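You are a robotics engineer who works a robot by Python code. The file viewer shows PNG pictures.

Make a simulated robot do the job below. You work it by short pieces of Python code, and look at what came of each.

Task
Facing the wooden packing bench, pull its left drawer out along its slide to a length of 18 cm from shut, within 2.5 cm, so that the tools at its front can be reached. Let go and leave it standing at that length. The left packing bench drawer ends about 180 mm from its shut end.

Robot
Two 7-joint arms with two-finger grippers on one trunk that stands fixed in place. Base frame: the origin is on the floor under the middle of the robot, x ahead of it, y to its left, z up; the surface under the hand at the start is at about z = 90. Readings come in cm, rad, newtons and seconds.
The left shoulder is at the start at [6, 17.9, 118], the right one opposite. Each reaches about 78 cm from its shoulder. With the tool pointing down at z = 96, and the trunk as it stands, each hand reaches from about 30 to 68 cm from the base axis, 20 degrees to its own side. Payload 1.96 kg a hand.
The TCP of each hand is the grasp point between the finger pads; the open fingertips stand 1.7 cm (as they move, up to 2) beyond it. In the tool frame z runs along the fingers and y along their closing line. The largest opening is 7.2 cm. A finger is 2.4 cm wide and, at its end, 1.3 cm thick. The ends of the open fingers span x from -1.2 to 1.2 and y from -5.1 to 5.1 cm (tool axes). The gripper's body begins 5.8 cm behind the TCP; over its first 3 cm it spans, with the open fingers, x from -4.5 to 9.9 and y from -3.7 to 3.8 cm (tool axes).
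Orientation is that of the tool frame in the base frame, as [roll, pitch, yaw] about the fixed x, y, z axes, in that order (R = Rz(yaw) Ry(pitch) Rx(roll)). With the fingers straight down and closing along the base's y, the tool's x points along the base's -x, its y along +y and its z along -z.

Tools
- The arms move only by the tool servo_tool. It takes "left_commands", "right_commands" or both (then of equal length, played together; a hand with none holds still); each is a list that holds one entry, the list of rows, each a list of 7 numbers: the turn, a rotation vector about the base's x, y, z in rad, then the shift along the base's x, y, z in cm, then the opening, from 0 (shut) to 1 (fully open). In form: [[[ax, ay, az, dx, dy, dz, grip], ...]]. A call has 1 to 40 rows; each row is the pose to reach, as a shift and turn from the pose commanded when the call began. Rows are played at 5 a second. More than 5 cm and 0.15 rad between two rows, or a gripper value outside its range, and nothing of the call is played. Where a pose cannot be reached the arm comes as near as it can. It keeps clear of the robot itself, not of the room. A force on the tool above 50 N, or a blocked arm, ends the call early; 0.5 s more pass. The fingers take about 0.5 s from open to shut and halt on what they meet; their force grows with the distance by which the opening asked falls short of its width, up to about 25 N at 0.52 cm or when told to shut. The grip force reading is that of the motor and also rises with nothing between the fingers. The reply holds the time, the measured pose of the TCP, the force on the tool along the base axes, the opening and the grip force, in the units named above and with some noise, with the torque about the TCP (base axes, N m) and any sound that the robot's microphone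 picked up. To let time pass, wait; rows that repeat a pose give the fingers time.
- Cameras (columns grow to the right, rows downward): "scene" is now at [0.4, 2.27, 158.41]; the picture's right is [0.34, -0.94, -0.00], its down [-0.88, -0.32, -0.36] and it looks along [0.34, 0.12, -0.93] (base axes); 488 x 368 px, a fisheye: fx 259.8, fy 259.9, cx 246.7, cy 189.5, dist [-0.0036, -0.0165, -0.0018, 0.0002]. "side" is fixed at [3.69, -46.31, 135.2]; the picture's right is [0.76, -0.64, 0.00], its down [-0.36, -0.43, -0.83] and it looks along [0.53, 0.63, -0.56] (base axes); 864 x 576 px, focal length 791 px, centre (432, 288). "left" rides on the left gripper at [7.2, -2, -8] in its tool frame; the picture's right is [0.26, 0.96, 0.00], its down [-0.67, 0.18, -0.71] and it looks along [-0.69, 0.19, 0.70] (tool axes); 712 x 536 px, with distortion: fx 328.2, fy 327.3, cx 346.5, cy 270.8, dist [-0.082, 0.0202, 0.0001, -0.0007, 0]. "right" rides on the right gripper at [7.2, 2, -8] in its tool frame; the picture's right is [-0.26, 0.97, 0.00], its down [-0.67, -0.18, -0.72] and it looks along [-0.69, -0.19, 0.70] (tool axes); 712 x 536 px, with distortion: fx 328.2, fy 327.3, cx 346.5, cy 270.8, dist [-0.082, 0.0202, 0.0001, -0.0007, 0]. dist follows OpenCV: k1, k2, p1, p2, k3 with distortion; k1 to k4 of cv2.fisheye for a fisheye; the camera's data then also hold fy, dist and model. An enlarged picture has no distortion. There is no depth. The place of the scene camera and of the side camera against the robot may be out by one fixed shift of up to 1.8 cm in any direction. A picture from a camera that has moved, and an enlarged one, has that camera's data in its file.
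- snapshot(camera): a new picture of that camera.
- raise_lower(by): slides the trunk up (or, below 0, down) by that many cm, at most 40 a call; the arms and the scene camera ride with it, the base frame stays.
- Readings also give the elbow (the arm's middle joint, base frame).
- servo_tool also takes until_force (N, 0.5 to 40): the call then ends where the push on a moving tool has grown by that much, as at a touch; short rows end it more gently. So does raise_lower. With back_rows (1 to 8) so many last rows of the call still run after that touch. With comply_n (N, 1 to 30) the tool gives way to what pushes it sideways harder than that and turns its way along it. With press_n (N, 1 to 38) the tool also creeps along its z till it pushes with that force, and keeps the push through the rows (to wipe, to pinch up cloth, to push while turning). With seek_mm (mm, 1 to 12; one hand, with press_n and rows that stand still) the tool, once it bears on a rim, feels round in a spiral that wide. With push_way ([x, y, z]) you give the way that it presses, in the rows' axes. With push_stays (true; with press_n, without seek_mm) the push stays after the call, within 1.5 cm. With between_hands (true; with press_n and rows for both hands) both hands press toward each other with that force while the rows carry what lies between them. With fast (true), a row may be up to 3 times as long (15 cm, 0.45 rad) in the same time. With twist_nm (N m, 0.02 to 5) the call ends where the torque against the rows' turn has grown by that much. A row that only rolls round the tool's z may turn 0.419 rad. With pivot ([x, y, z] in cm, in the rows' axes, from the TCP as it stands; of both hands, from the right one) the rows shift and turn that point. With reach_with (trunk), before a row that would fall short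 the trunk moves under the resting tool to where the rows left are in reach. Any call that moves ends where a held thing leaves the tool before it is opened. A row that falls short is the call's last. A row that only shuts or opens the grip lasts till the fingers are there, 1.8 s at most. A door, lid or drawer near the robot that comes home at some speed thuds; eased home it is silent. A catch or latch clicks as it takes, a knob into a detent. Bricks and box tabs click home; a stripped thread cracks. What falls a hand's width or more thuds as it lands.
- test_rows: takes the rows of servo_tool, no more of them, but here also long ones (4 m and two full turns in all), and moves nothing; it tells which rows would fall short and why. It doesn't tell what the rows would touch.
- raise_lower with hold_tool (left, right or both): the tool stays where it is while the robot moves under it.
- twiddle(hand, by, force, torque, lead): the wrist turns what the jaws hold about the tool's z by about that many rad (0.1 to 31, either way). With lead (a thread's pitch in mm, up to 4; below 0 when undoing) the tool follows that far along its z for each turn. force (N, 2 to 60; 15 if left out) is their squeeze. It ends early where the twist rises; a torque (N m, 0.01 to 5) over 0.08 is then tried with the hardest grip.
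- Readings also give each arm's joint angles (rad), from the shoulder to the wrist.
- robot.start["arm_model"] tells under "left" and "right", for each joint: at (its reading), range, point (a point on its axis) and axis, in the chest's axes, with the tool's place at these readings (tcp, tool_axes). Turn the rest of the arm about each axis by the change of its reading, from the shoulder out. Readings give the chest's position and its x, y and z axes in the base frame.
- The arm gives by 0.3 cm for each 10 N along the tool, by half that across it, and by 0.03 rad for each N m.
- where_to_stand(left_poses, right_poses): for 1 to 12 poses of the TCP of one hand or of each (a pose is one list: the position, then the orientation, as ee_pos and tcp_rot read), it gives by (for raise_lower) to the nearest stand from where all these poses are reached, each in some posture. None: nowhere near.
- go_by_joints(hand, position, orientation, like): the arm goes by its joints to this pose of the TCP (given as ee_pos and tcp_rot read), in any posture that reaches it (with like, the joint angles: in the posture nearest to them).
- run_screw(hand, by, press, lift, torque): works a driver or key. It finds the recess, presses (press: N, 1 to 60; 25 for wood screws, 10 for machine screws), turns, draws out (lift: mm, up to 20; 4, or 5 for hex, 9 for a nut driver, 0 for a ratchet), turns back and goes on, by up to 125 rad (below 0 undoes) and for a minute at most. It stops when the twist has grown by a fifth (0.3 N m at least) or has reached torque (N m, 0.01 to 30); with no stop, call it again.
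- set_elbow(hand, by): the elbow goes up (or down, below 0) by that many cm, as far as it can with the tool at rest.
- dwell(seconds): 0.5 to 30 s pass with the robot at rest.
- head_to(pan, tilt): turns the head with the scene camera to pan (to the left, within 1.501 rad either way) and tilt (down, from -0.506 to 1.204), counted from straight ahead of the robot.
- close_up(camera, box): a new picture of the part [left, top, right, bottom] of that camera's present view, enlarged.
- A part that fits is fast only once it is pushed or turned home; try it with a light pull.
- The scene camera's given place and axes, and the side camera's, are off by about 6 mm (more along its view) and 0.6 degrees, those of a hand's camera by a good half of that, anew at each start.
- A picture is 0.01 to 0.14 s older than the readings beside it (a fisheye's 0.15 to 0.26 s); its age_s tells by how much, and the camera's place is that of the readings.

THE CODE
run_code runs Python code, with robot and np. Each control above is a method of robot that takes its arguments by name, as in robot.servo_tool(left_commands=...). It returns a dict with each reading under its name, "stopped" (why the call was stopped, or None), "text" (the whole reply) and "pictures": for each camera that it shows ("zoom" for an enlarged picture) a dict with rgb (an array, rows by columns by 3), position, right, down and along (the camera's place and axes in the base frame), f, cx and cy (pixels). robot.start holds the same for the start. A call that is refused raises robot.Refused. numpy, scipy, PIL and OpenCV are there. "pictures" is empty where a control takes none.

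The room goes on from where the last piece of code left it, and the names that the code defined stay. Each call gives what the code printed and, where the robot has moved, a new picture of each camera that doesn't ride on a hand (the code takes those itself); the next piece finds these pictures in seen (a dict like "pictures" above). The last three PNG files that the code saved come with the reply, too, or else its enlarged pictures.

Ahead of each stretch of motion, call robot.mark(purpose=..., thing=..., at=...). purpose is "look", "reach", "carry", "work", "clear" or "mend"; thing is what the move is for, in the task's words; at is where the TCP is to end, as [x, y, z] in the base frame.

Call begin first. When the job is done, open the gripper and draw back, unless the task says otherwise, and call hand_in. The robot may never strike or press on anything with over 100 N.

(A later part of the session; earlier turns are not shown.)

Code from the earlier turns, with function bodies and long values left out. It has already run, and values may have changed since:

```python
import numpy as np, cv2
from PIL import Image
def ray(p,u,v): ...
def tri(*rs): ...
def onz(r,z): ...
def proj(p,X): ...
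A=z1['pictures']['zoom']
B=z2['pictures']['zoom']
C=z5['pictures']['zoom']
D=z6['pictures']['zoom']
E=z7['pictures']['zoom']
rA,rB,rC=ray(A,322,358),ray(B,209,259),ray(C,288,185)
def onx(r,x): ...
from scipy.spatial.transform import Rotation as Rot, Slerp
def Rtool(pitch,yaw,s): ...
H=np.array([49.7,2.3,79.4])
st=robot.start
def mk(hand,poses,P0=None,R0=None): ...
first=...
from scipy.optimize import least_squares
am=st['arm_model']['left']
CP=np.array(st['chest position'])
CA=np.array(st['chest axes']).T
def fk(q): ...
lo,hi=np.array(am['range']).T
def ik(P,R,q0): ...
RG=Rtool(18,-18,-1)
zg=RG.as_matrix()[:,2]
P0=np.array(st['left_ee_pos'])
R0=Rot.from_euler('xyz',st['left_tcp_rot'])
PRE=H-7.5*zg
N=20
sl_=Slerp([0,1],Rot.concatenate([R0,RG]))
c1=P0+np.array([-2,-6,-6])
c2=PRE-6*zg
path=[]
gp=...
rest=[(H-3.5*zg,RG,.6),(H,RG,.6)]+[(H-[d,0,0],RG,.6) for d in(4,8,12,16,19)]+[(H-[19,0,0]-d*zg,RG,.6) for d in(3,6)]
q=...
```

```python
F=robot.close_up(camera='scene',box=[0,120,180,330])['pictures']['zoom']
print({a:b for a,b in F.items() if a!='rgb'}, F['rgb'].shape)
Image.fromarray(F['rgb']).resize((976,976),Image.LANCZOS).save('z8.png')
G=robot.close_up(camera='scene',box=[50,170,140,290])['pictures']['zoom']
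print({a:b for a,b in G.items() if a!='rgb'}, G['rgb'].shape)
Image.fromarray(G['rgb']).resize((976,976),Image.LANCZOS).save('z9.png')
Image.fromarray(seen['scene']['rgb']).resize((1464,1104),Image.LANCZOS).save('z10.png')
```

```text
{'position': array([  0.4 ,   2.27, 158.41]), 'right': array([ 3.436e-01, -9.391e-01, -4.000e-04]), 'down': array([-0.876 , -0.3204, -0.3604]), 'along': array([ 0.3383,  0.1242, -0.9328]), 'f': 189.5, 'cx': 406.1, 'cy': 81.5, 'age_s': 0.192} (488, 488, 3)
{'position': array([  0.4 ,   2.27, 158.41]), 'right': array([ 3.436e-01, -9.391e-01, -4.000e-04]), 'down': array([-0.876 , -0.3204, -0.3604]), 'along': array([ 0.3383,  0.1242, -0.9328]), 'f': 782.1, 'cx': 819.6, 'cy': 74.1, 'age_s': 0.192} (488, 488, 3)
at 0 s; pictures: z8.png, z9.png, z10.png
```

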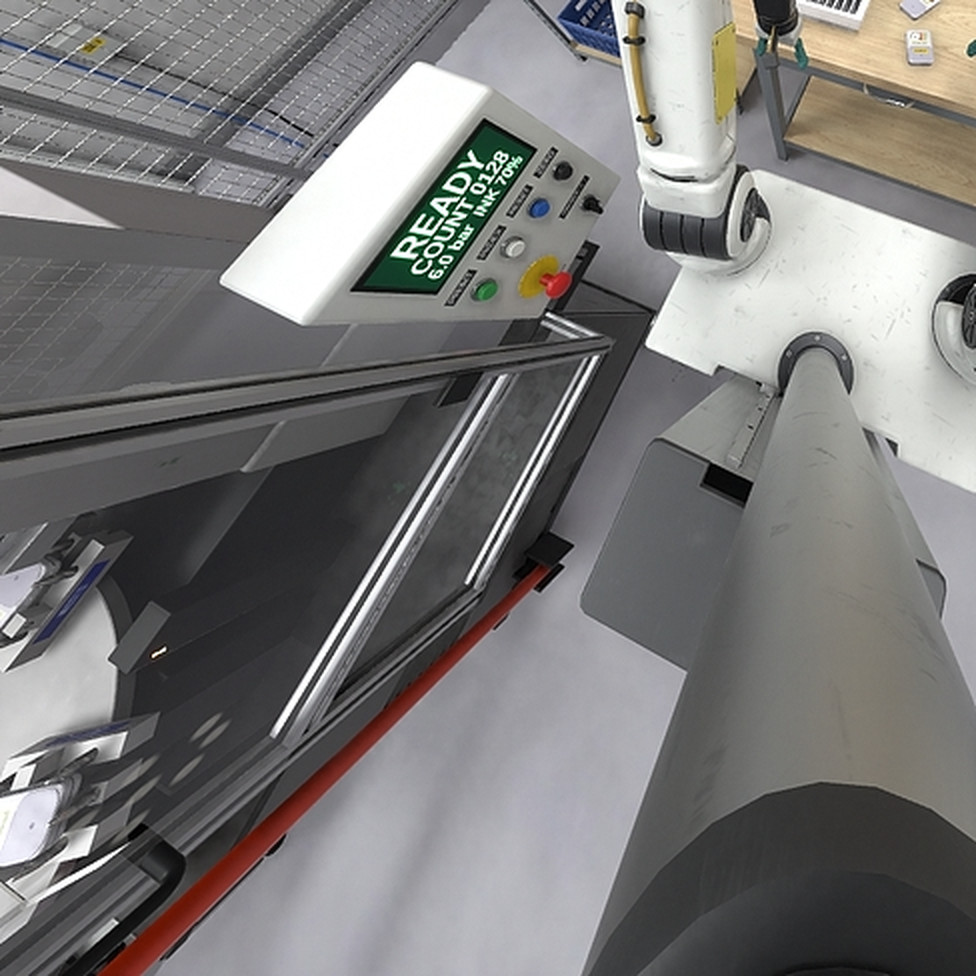

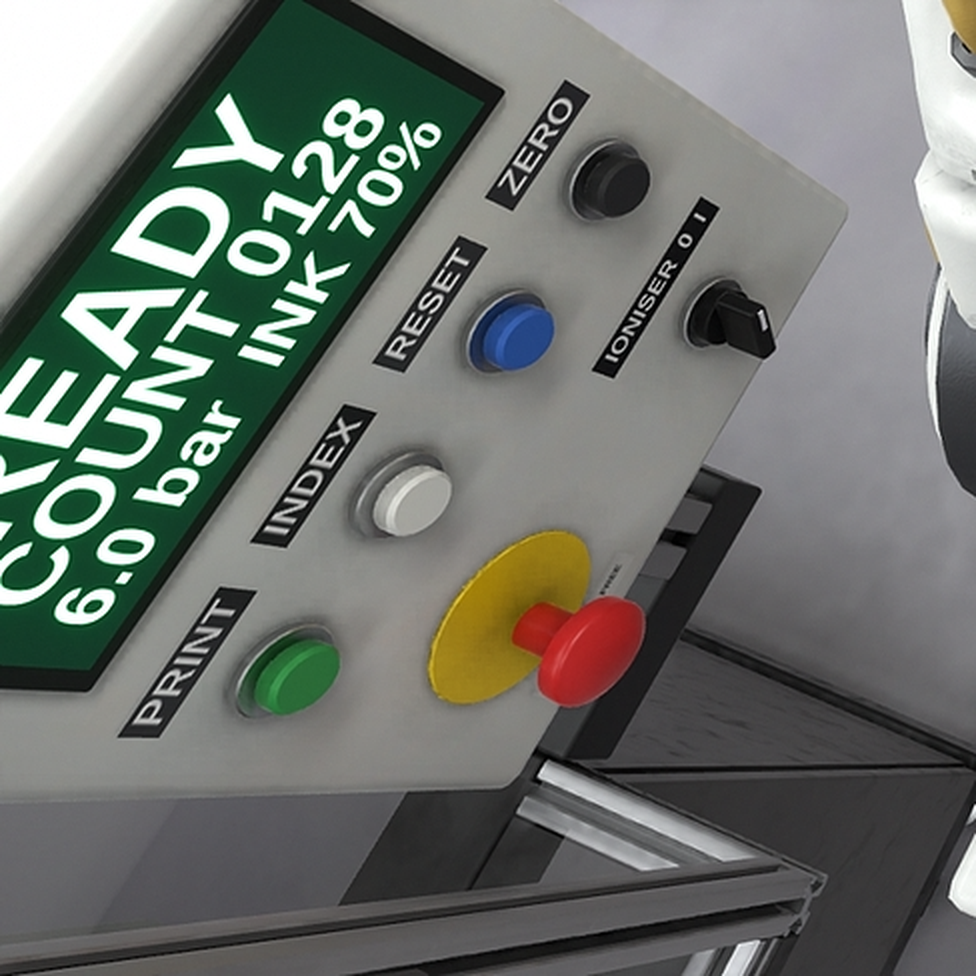

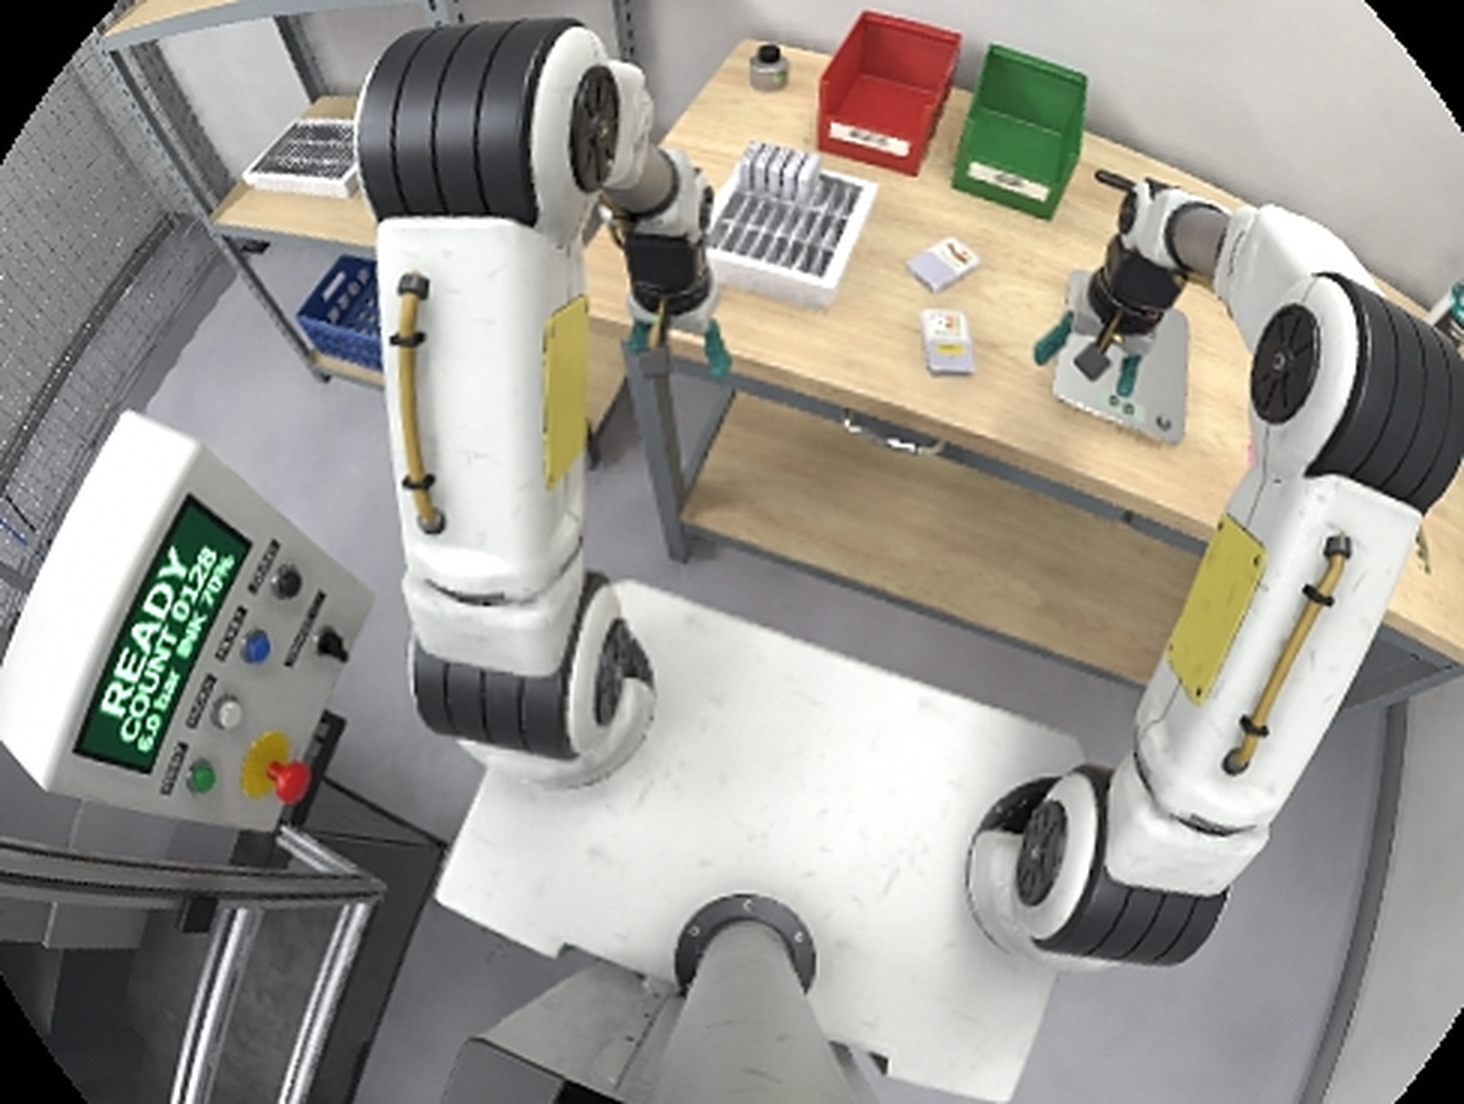

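```python
o,d1=ray(G,455/2,700/2);_,d2=ray(G,565/2,533/2)
dist=6/np.arccos(d1@d2);print(dist,o+dist*(d1+d2)/2)
print('machine foot',onz(ray(seen['scene'],445/3,850/3),0),'wall right',onz(ray(seen['scene'],1385/3,800/3),0))
K_=robot.close_up(camera='scene',box=[330,150,488,368])['pictures']['zoom']
Image.fromarray(K_['rgb']).resize((976,976),Image.LANCZOS).save('z11.png')
am=st['arm_model']['right'];lo,hi=np.array(am['range']).T
P0=np.array(st['right_ee_pos']);R0=Rot.from_euler('xyz',st['right_tcp_rot'])
def plan(RG,N=22):
    zg=RG.as_matrix()[:,2];PRE=H-7.5*zg
    sl_=Slerp([0,1],Rot.concatenate([R0,RG]))
    c1=P0+np.array([-9,1,-2]);c2=PRE-7*zg+[0,0,2]
    path=[]
    for i in range(1,N+1):
        u=i/N;t=0.5*u+0.5*(3*u*u-2*u**3)
        P=(1-t)**3*P0+3*t*(1-t)**2*c1+3*t*t*(1-t)*c2+t**3*PRE
        path.append((P,sl_(t),1-0.4*min(1,u*2.5)))
    rest=[(H-3.5*zg,RG,.6),(H,RG,.6)]+[(H-[d,0,0],RG,.6) for d in(4,8,12,16,19)]+[(H-[19,0,0]-d*zg,RG,.6) for d in(3,6)]
    return path,rest
for s in (1,-1):
  for pitch in (12,18,24):
    for yaw in (10,20,30):
        path,rest=plan(Rtool(pitch,yaw,s))
        print(s,pitch,yaw,robot.test_rows(right_commands=[mk('right',path+rest)])['text'][:150])
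RG=Rtool(18,22,1);path,rest=plan(RG)
q=np.array(st['right_joint angles'])
for P,R,g in path+rest:
    q=ik(P,R,q);p,M,pts=fk(q);W=P+R.apply(gp)
    cl=np.hypot(np.maximum(47.5-W[:,0],0),np.maximum(np.abs(W[:,2]-88)-2,0)).min()
    print(P.round(1),'clear',cl.round(1),'q',q.round(2),'elbow',pts[3].round(0),'err',np.linalg.norm(p-P).round(2))
```

```text
69.24368493829108 [ -8.89959386  40.76693927 101.68966189]
machine foot [-22.43231169  59.57250486   0.        ] wall right [  54.82059285 -159.18382178    0.        ]
1 12 10 right hand would fall short: row 31 (row 31: the arm would meet the robot's body; short by 2.6 cm and 0.0 rad; the last pose is in reach with the trun
1 12 20 right hand would fall short: row 31 (row 31: the arm would meet the robot's body; short by 0.9 cm and 0.0 rad; another posture of the arm reaches the 
1 12 30 every row is in reach
1 18 10 right hand would fall short: row 31 (row 31: the arm would meet the robot's body; short by 2.6 cm and 0.0 rad; the last pose is in reach with the trun
1 18 20 every row is in reach
1 18 30 every row is in reach
1 24 10 every row is in reach
1 24 20 every row is in reach
1 24 30 every row is in reach
-1 12 10 right hand would fall short: row 28, 31 (row 28: the arm would meet the robot's body; short by 1.0 cm and 0.0 rad; no clear posture reaches the last p
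-1 12 20 right hand would fall short: row 29, 31 (row 29: the arm would meet the robot's body; short by 2.9 cm and 0.0 rad; another posture of the arm reaches 
-1 12 30 right hand would fall short: row 31 (row 31: the arm would meet the robot's body; short by 2.7 cm and 0.0 rad; another posture of the arm reaches the 
-1 18 10 right hand would fall short: row 28, 31 (row 28: the arm would meet the robot's body; short by 2.7 cm and 0.0 rad; the last pose is in reach with the 
-1 18 20 right hand would fall short: row 29 (row 29: the arm would meet the robot's body; short by 2.8 cm and 0.0 rad; another posture of the arm reaches the 
-1 18 30 right hand would fall short: row 31 (row 31: the arm would meet the robot's body; short by 1.7 cm and 0.0 rad; another posture of the arm reaches the 
-1 24 10 right hand would fall short: row 28 (row 28: the arm would meet the robot's body; short by 2.7 cm and 0.0 rad; the last pose is in reach with the trun
-1 24 20 right hand would fall short: row 29 (row 29: the arm would meet the robot's body; short by 1.9 cm and 0.0 rad; another posture of the arm reaches the 
-1 24 30 right hand would fall short: row 31 (row 31: the arm would meet the robot's body; short by 2.8 cm and 0.0 rad; another posture of the arm reaches the 
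[ 50.7 -12.7 103.2] clear 11.1 q [-0.08  0.59  0.03  1.65  0.01  0.89  0.13] elbow [ 24. -16. 139.] err 0.0
[ 49.9 -12.6 103. ] clear 10.6 q [-0.06  0.55  0.04  1.72  0.05  0.83  0.13] elbow [ 23. -17. 139.] err 0.0
[ 49.  -12.4 102.5] clear 9.9 q [-0.04  0.52  0.06  1.79  0.1   0.76  0.12] elbow [ 22. -17. 140.] err 0.0
[ 48.  -12.  101.9] clear 9.2 q [-0.01  0.49  0.08  1.87  0.16  0.68  0.11] elbow [ 22. -17. 140.] err 0.0
[ 46.9 -11.6 101.2] clear 8.3 q [0.03 0.46 0.12 1.96 0.24 0.58 0.08] elbow [ 21. -18. 141.] err 0.0
[ 45.9 -11.1 100.3] clear 7.2 q [0.09 0.45 0.18 2.04 0.33 0.48 0.03] elbow [ 21. -19. 141.] err 0.0
[ 44.9 -10.5  99.1] clear 6.2 q [ 0.19  0.45  0.27  2.13  0.45  0.36 -0.05] elbow [ 21. -20. 141.] err 0.0
[43.9 -9.7 97.9] clear 5.5 q [ 0.35  0.49  0.45  2.2   0.56  0.22 -0.14] elbow [ 21. -22. 140.] err 0.01
[43.  -8.9 96.5] clear 5.2 q [ 0.58  0.6   0.68  2.27  0.58  0.05 -0.18] elbow [ 22. -26. 139.] err 0.01
[42.2 -8.1 95. ] clear 5.5 q [ 0.74  0.76  0.83  2.32  0.5  -0.14 -0.16] elbow [ 23. -30. 136.] err 0.01
[41.5 -7.2 93.4] clear 5.4 q [ 0.83  0.94  0.9   2.36  0.39 -0.31 -0.13] elbow [ 24. -33. 132.] err 0.0
[41.  -6.2 91.8] clear 4.5 q [ 0.88  1.12  0.91  2.38  0.26 -0.47 -0.09] elbow [ 24. -36. 128.] err 0.0
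[40.7 -5.3 90.2] clear 3.7 q [ 0.92  1.29  0.9   2.38  0.12 -0.59 -0.06] elbow [ 24. -37. 123.] err 0.0
[40.5 -4.5 88.7] clear 3.1 q [ 0.94  1.44  0.86  2.36 -0.02 -0.7  -0.02] elbow [ 24. -38. 119.] err 0.0
[40.5 -3.7 87.3] clear 2.8 q [ 0.96  1.59  0.83  2.32 -0.15 -0.77  0.01] elbow [ 24. -39. 115.] err 0.0
[40.6 -2.9 86. ] clear 2.6 q [ 0.98  1.71  0.8   2.27 -0.28 -0.82  0.06] elbow [ 23. -38. 112.] err 0.0
[40.8 -2.3 84.9] clear 2.4 q [ 0.99  1.82  0.77  2.22 -0.4  -0.86  0.11] elbow [ 22. -38. 109.] err 0.0
[41.2 -1.7 84. ] clear 2.1 q [ 1.    1.91  0.76  2.16 -0.5  -0.89  0.16] elbow [ 21. -37. 107.] err 0.0
[41.7 -1.2 83.2] clear 1.7 q [ 1.    1.99  0.75  2.11 -0.59 -0.91  0.22] elbow [ 21. -37. 105.] err 0.0
[42.1 -0.9 82.5] clear 1.3 q [ 1.01  2.05  0.75  2.05 -0.67 -0.93  0.27] elbow [ 20. -36. 103.] err 0.0
[42.6 -0.6 82.1] clear 0.9 q [ 1.    2.1   0.75  2.01 -0.73 -0.94  0.32] elbow [ 20. -35. 102.] err 0.0
[43.1 -0.4 81.7] clear 0.6 q [ 1.    2.14  0.75  1.97 -0.77 -0.95  0.36] elbow [ 20. -35. 101.] err 0.0
[46.6  1.1 80.5] clear 1.2 q [ 0.9   2.19  0.86  1.81 -0.74 -0.88  0.37] elbow [ 21. -32. 100.] err 0.0
[49.7  2.3 79.4] clear 1.1 q [ 0.79  2.23  0.96  1.66 -0.73 -0.82  0.39] elbow [ 22. -30. 100.] err 0.0
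[45.7  2.3 79.4] clear 2.3 q [ 0.86  2.23  0.85  1.78 -0.77 -0.91  0.38] elbow [ 21. -31. 100.] err 0.0
[41.7  2.3 79.4] clear 3.2 q [ 0.91  2.23  0.75  1.87 -0.81 -1.01  0.38] elbow [ 20. -32.  99.] err 0.0
[37.7  2.3 79.4] clear 6.5 q [ 0.94  2.23  0.64  1.96 -0.86 -1.11  0.39] elbow [ 19. -33.  99.] err 0.0
[33.7  2.3 79.4] clear 10.3 q [ 0.96  2.24  0.53  2.02 -0.92 -1.21  0.39] elbow [ 19. -33.  99.] err 0.0
[30.7  2.3 79.4] clear 13.2 q [ 0.97  2.25  0.45  2.05 -0.96 -1.28  0.39] elbow [ 18. -33.  99.] err 0.0
[28.1  1.2 80.3] clear 15.7 q [ 0.99  2.22  0.36  2.13 -1.   -1.36  0.39] elbow [ 18. -33.  99.] err 0.0
[25.4  0.2 81.3] clear 18.3 q [ 1.    2.2   0.28  2.19 -1.05 -1.44  0.39] elbow [ 18. -34.  99.] err 0.0
at 0 s; pictures: scene, side, z11.png
```

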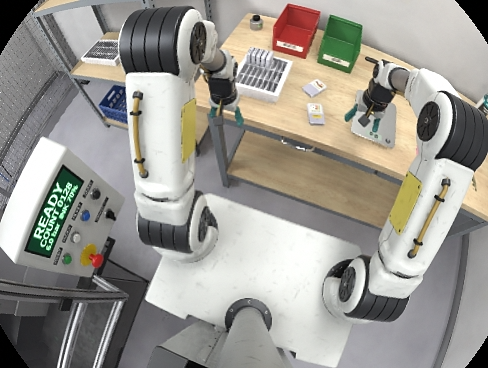

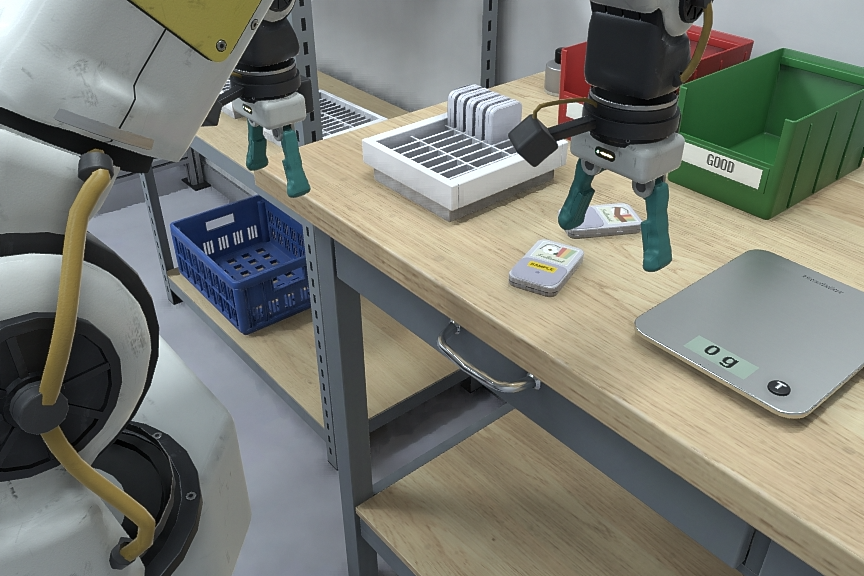

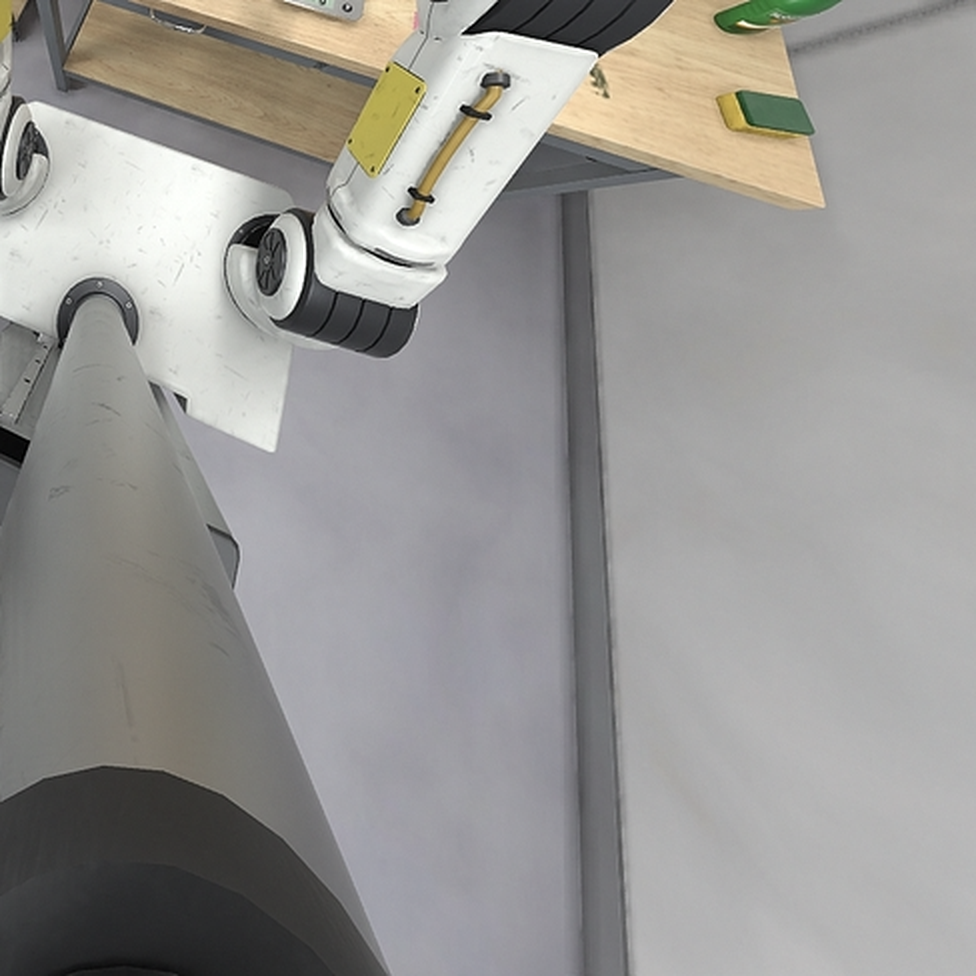

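```python
RG=Rtool(16,24,1);zg=RG.as_matrix()[:,2]
path,rest=plan(RG,N=20)
path=[(P,R,1-(1-g)*0.45/0.4) for P,R,g in path]
t=robot.test_rows(right_commands=[mk('right',path+rest)])['text'];print(t)
assert t.startswith('every')
robot.mark(purpose='reach',thing='left drawer handle of the packing bench',at=[float(v) for v in path[-1][0]])
r=robot.servo_tool(right_commands=[mk('right',path)])
print(r['text'])
Pc,Rc=path[-1][0],path[-1][1]
h1=robot.snapshot(camera='right')['pictures']['right'];Image.fromarray(h1['rgb']).save('h1.png')
print(proj(h1,H))
A2=robot.close_up(camera='side',box=[340,260,580,420])['pictures']['zoom'];Image.fromarray(A2['rgb']).save('a2.png')
```

```text
every row is in reach
clock: 5.4
left_ee_pos: [41.55, 24.47, 98.47]
left_tcp_rot: [3.141, -0.001, 3.141]
left_ft_force: [0.1, -0.6, 0.9]
left_wrist_torque: [0.03, -0.03, 0.01]
left_grip_width: 7.21
left_finger_force: 0.0
left_joint angles: [0.194, 0.45, 0.009, 2.066, -0.005, 0.625, -0.182]
left_elbow: [20.56, 20.56, 140.65]
right_ee_pos: [43.03, -0.77, 81.65]
right_tcp_rot: [1.852, -0.111, 1.949]
right_ft_force: [0.0, 0.5, 0.0]
right_wrist_torque: [-0.02, 0.02, 0.02]
right_grip_width: 4.02
right_finger_force: 0.2
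right_joint angles: [1.307, 2.332, 0.716, 1.958, -0.92, -0.721, 0.178]
right_elbow: [12.7, -34.48, 97.43]
right joints allow a turn about the tool's z of: [0.175, -5.236]
trunk travel left (down, up): [-72.5, 26.5]
chest position: [0.1, -0.03, 117.97]
chest axes: [[1.0, 0.0, -0.0014], [0.0, 1.0, -0.0001], [0.0014, 0.0001, 1.0]]
head pan, tilt: [0.351, 1.201]
[[344.47113468 152.29407961]]
at 5 s; pictures: scene, side, h1.png, a2.png
```

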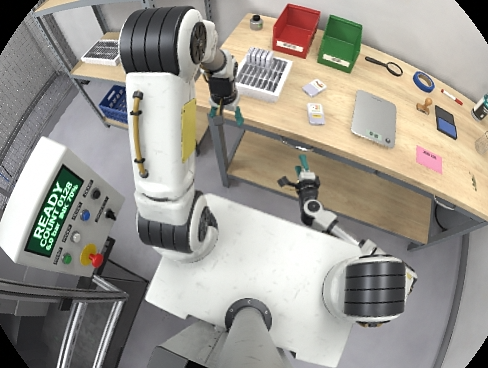

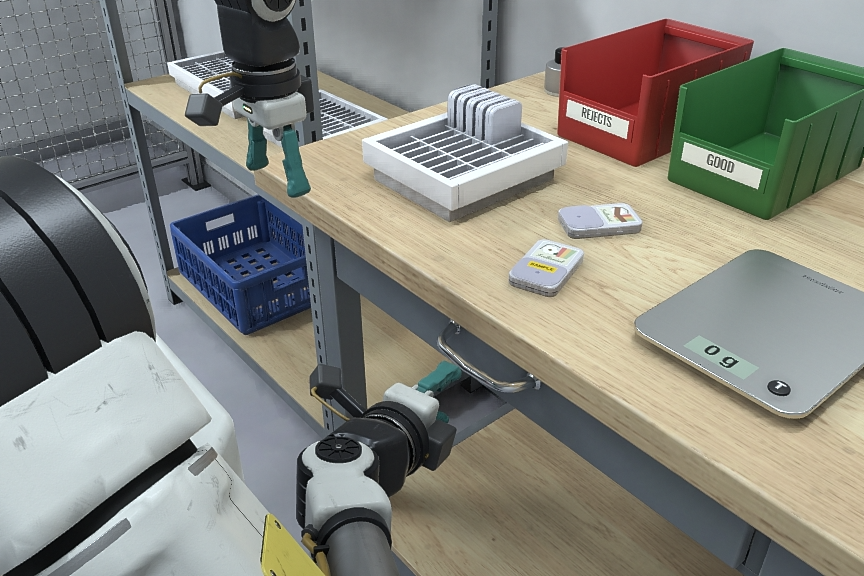

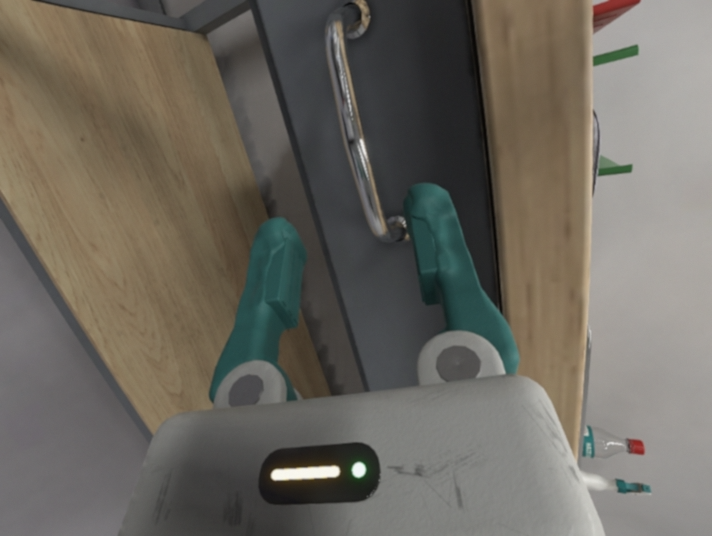

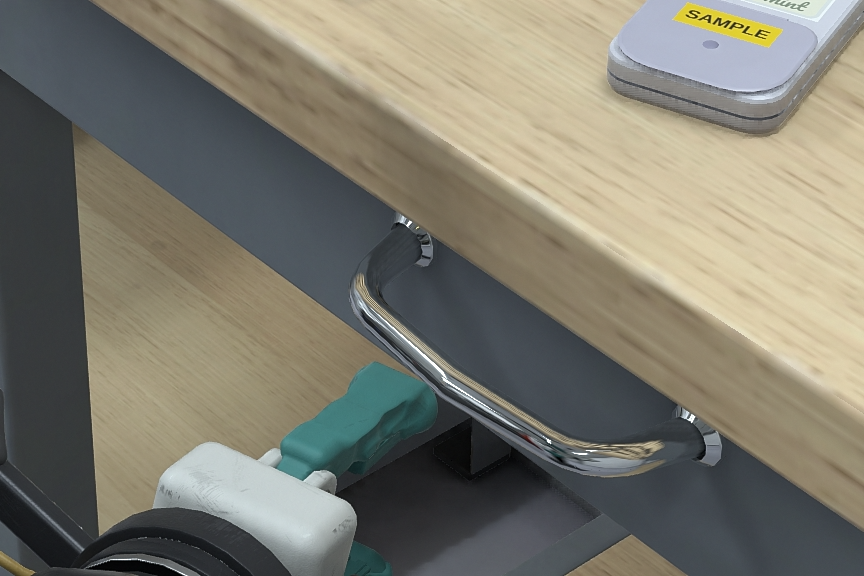

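```python
J=robot.close_up(camera='right',box=[230,0,530,260])['pictures']['zoom'];Image.fromarray(J['rgb']).save('j.png')
print({a:b for a,b in J.items() if a!='rgb'})
rH=ray(h1,354,140)
print(tri(rA,rB,rC,rH),tri(rC,rH),tri(rA,rH),tri(rB,rH))
print('feet',tri(ray(A,290,192),ray(h1,355,17)),tri(ray(A,615,415),ray(h1,398,229)))
L=robot.close_up(camera='side',box=[684,456,864,576])['pictures']['zoom'];Image.fromarray(L['rgb']).save('l2.png')
M_=robot.close_up(camera='scene',box=[340,140,488,250])['pictures']['zoom'];Image.fromarray(M_['rgb']).resize((976,976),Image.LANCZOS).save('m.png')
```

```text
{'position': array([33.73,  2.95, 86.55]), 'right': array([ 0.3832, -0.2403,  0.8919]), 'down': array([-0.4375, -0.8976, -0.0539]), 'along': array([ 0.8135, -0.3696, -0.4491]), 'f': 630.0, 'cx': 285.0, 'cy': 559.6, 'age_s': 0.019}
(array([49.66486365,  2.47207209, 79.66049961]), [0.43, 0.73, 0.42, 0.48]) (array([49.71470188,  2.89653773, 79.90126034]), [0.19, 0.19]) (array([49.23499457,  2.56407814, 79.92952106]), [0.36, 0.36]) (array([49.43723918,  2.25702991, 80.15904958]), [0.51, 0.51])
feet (array([53.24513402,  8.54333523, 79.99775864]), [0.36, 0.36]) (array([53.93896482, -3.69332194, 79.59509717]), [0.45, 0.45])
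at 5 s; pictures: j.png, l2.png, m.png
```

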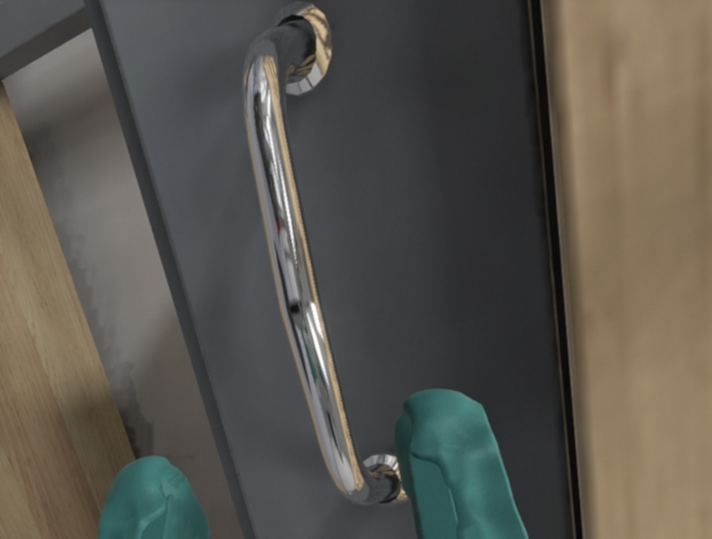

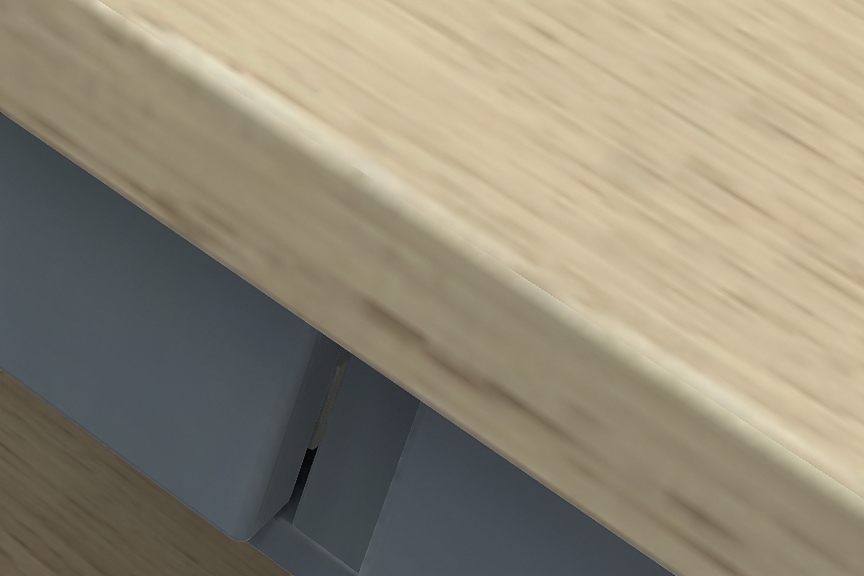

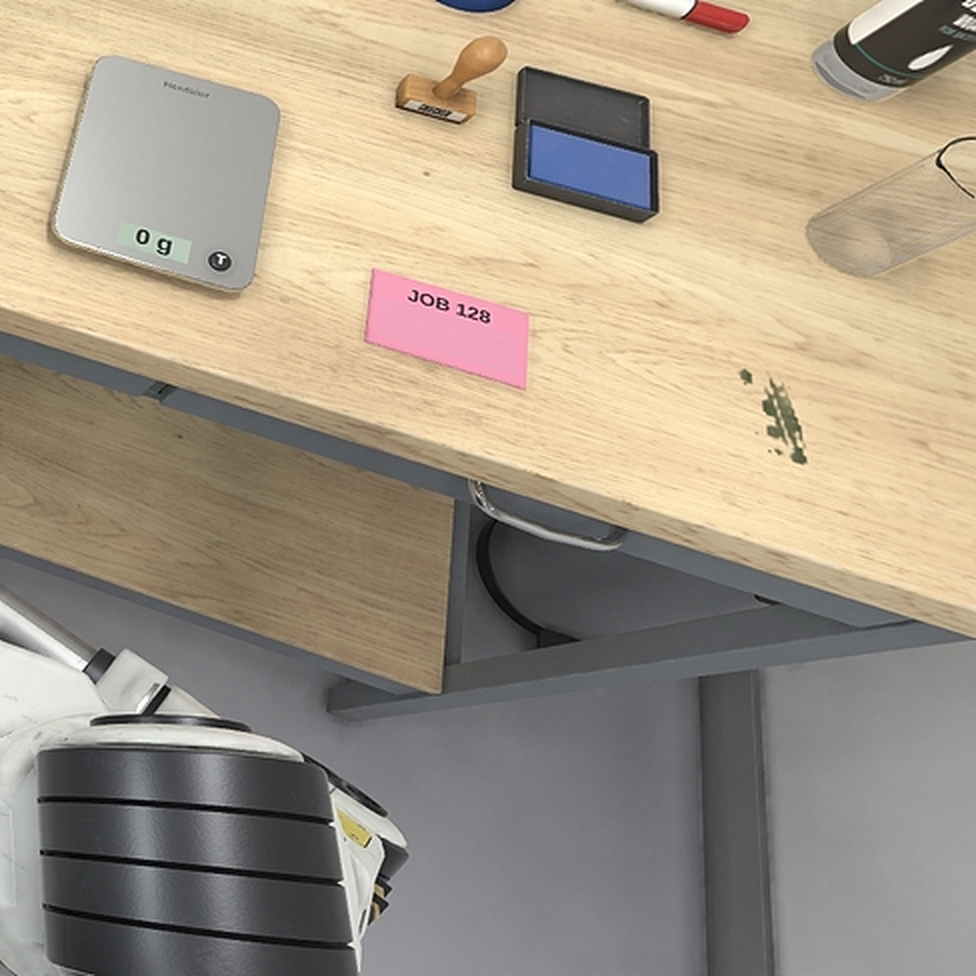

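```python
H=np.array([49.7,2.7,79.93])
n=5
poses=[(Pc+(H-Pc)*t,RG,g) for t,g in zip((.22,.47,.72,.9,1.),(.5,.45,.45,.45,.45))]
full=poses+[(H-[d,0,0],RG,.45) for d in(4,8,12,16,18.5)]+[(H-[18.5,0,0]-d*zg,RG,.45) for d in(3,6)]
print(robot.test_rows(right_commands=[mk('right',full,Pc,Rc)])['text'])
robot.mark(purpose='reach',thing='left drawer handle of the packing bench',at=[float(v) for v in H])
r=robot.servo_tool(right_commands=[mk('right',poses,Pc,Rc)],until_force=8)
def show(r): print(r['stopped'],*[l for l in r['text'].split('\n') if not l.startswith(('left','chest a','head','trunk'))],sep='\n')
show(r)
if r['stopped'] is None:
    Pc=H.copy()
    r=robot.servo_tool(right_commands=[[[0,0,0,0,0,0,0]]]);show(r)
rg=r
h2=robot.snapshot(camera='right')['pictures']['right'];Image.fromarray(h2['rgb']).save('h2.png')
A3=robot.close_up(camera='side',box=[340,260,580,420])['pictures']['zoom'];Image.fromarray(A3['rgb']).save('a3.png')
```

```text
every row is in reach
None
clock: 9.7
right_ee_pos: [49.57, 2.73, 80.11]
right_tcp_rot: [1.854, -0.113, 1.949]
right_ft_force: [0.7, 0.1, 1.1]
right_wrist_torque: [0.02, -0.03, -0.02]
right_grip_width: 3.2
right_finger_force: 0.1
right_joint angles: [0.675, 2.094, 0.892, 1.672, -0.728, -0.909, 0.559]
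right_elbow: [25.19, -29.65, 102.76]
right joints allow a turn about the tool's z of: [0.0, -5.236]
chest position: [0.33, 0.02, 117.88]
None
clock: 10.4
right_ee_pos: [49.56, 2.73, 80.1]
right_tcp_rot: [1.853, -0.112, 1.95]
right_ft_force: [-0.1, 0.0, -0.1]
right_mean force: [-0.07, 0.1, 0.19]
right_wrist_torque: [0.01, -0.03, 0.03]
right_grip_width: 1.08
right_finger_force: 25.2
right_joint angles: [0.674, 2.094, 0.892, 1.672, -0.726, -0.909, 0.557]
right_elbow: [25.19, -29.65, 102.76]
right joints allow a turn about the tool's z of: [0.0, -5.236]
chest position: [0.31, 0.01, 117.89]
at 10 s; pictures: scene, side, h2.png, a3.png
```

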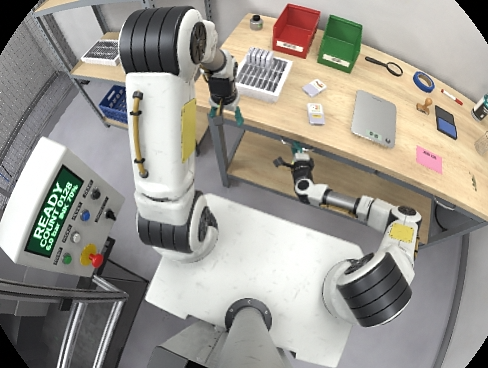

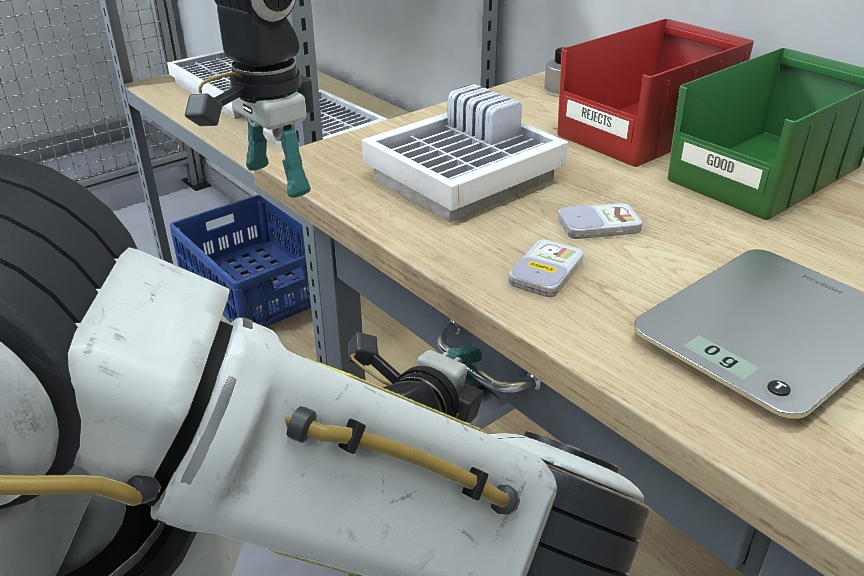

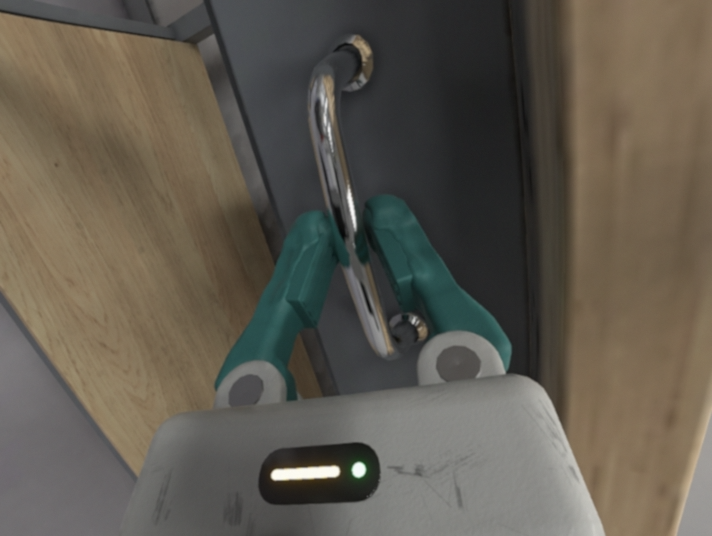

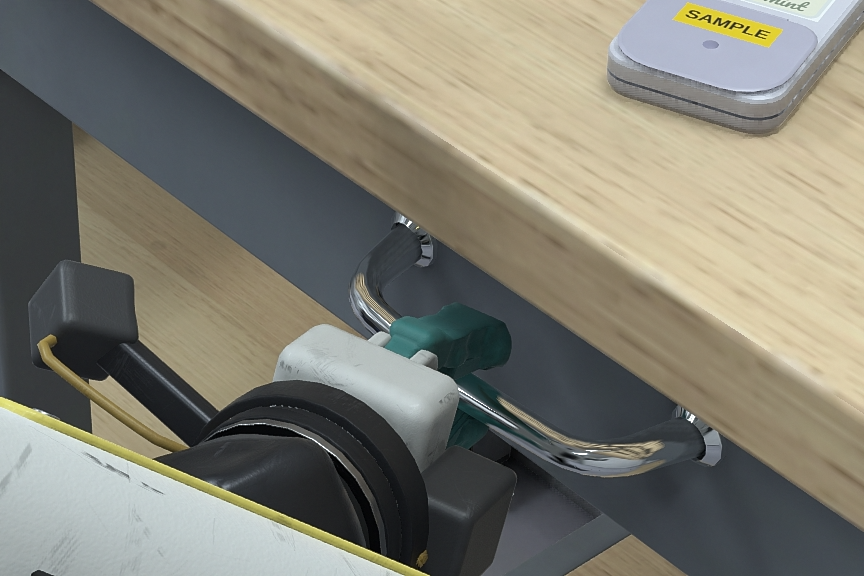

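```python
N=20
rows=[]
for i in range(1,N+1):
    u=i/N;t=0.2*u+0.8*(3*u*u-2*u**3)
    rows.append([0,0,0,-18.1*t,0,0,0])
t=robot.test_rows(right_commands=[rows+[[0,0,0,*map(float,np.array([-18.1,0,0])-d*zg),.5] for d in (3,6)]])['text'];print(t)
assert t.startswith('every')
robot.mark(purpose='work',thing='left drawer of the packing bench',at=[float(v) for v in H-[18.1,0,0]])
r=robot.servo_tool(right_commands=[rows],comply_n=8);show(r)
print(np.array(r['right_ee_pos'])-rg['right_ee_pos'])
h3=robot.snapshot(camera='right')['pictures']['right'];Image.fromarray(h3['rgb']).save('h3.png')
B3=robot.close_up(camera='scene',box=[200,100,380,235])['pictures']['zoom'];Image.fromarray(B3['rgb']).resize((976,976),Image.LANCZOS).save('b3.png')
```

```text
every row is in reach
None
clock: 14.8
right_ee_pos: [31.59, 2.71, 80.15]
right_tcp_rot: [1.852, -0.113, 1.948]
right_ft_force: [1.6, 1.0, -0.4]
right_wrist_torque: [-0.02, -0.04, -0.05]
right_grip_width: 1.08
right_finger_force: 24.7
right_joint angles: [0.798, 2.173, 0.497, 2.046, -0.915, -1.363, 0.475]
right_elbow: [21.6, -31.3, 100.34]
right joints allow a turn about the tool's z of: [2.443, -0.175]
chest position: [0.31, 0.02, 117.89]
[-17.97  -0.02   0.05]
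at 15 s; pictures: scene, side, h3.png, b3.png
```

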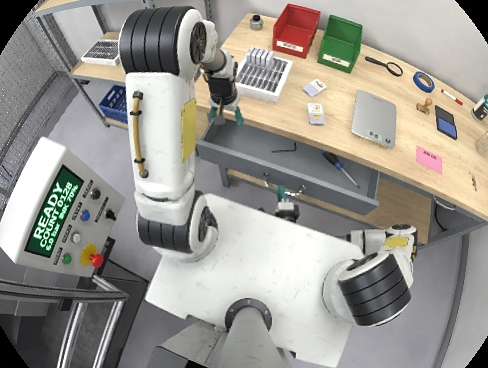

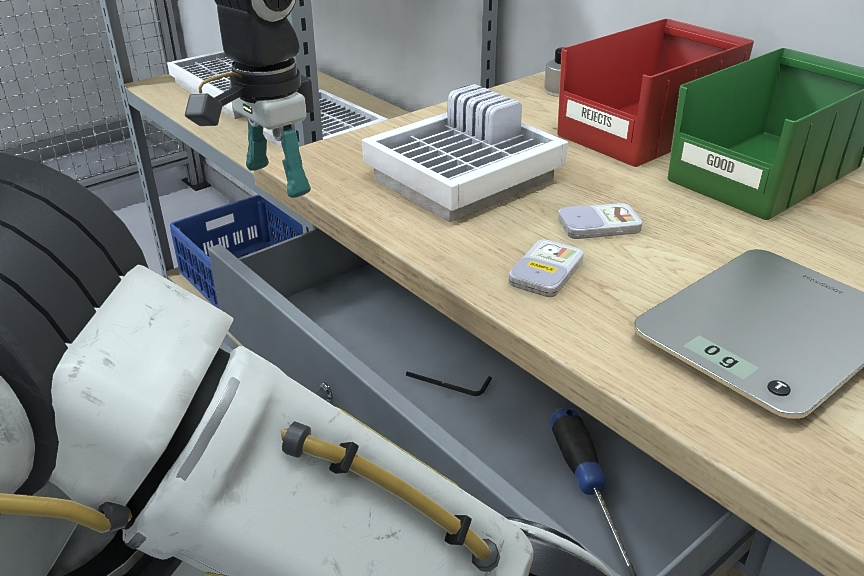

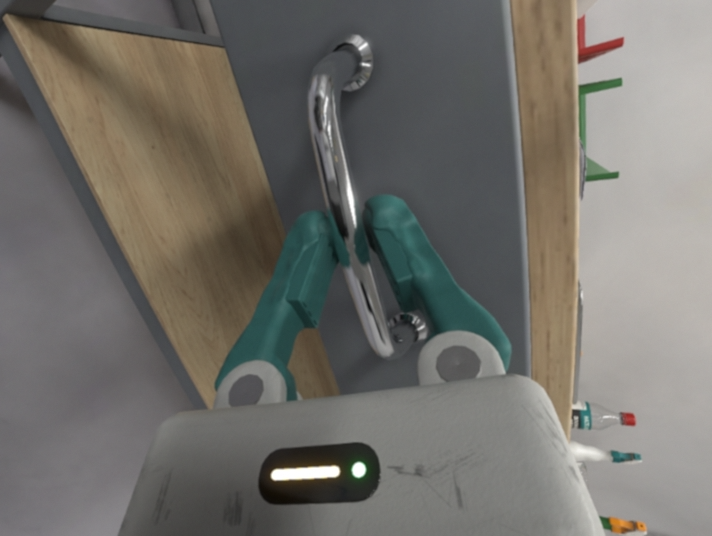

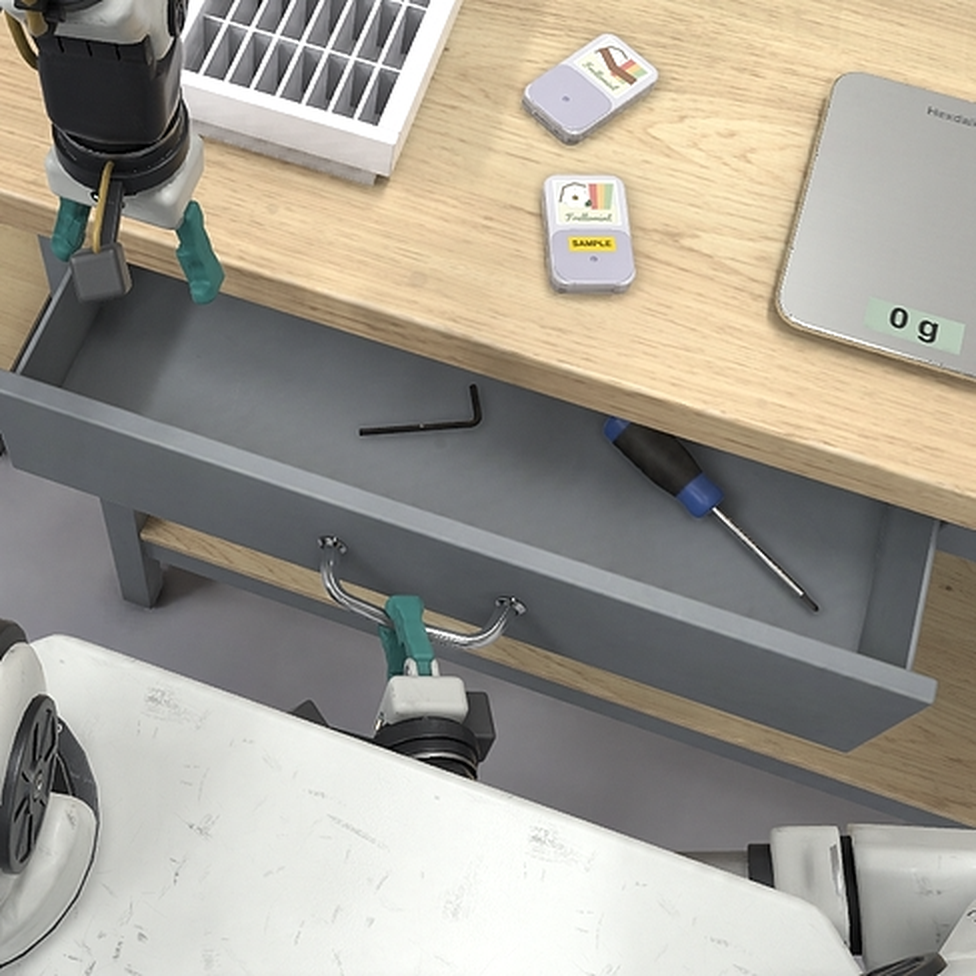

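```python
best=None
for back,side_,up in ((8,4,2),(7,4,2),(7,2,1),(6,0,0)):
    rows=[[0,0,0,0,0,0,.55]]
    for t in (.1,.28,.5,.72,.9,1.):
        d=-back*t*zg+np.array([0,-side_,up])*t**3
        rows.append([0,0,0,*map(float,d),.55 if t<.2 else min(1,.55+.6*t)])
    tx=robot.test_rows(right_commands=[rows])['text'];print(back,side_,up,tx)
    if tx.startswith('every'): best=rows;break
assert best
robot.mark(purpose='clear',thing='left drawer handle of the packing bench',at=[float(v) for v in np.array(r['right_ee_pos'])+best[-1][3:6]])
r=robot.servo_tool(right_commands=[best]);show(r)
h4=robot.snapshot(camera='right')['pictures']['right'];Image.fromarray(h4['rgb']).save('h4.png')
B4=robot.close_up(camera='scene',box=[200,100,380,235])['pictures']['zoom'];Image.fromarray(B4['rgb']).resize((976,976),Image.LANCZOS).save('b4.png')
```

```text
8 4 2 every row is in reach
None
clock: 17.1
right_ee_pos: [24.53, -4.47, 84.63]
right_tcp_rot: [1.852, -0.116, 1.953]
right_ft_force: [0.0, 0.2, -0.4]
right_wrist_torque: [-0.03, -0.04, 0.04]
right_grip_width: 7.03
right_finger_force: 0.1
right_joint angles: [0.888, 1.951, 0.188, 2.358, -1.077, -1.574, 0.527]
right_elbow: [21.47, -35.9, 104.74]
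right joints allow a turn about the tool's z of: [2.618, -3.84]
chest position: [0.06, -0.03, 117.93]
at 17 s; pictures: scene, side, h4.png, b4.png
```

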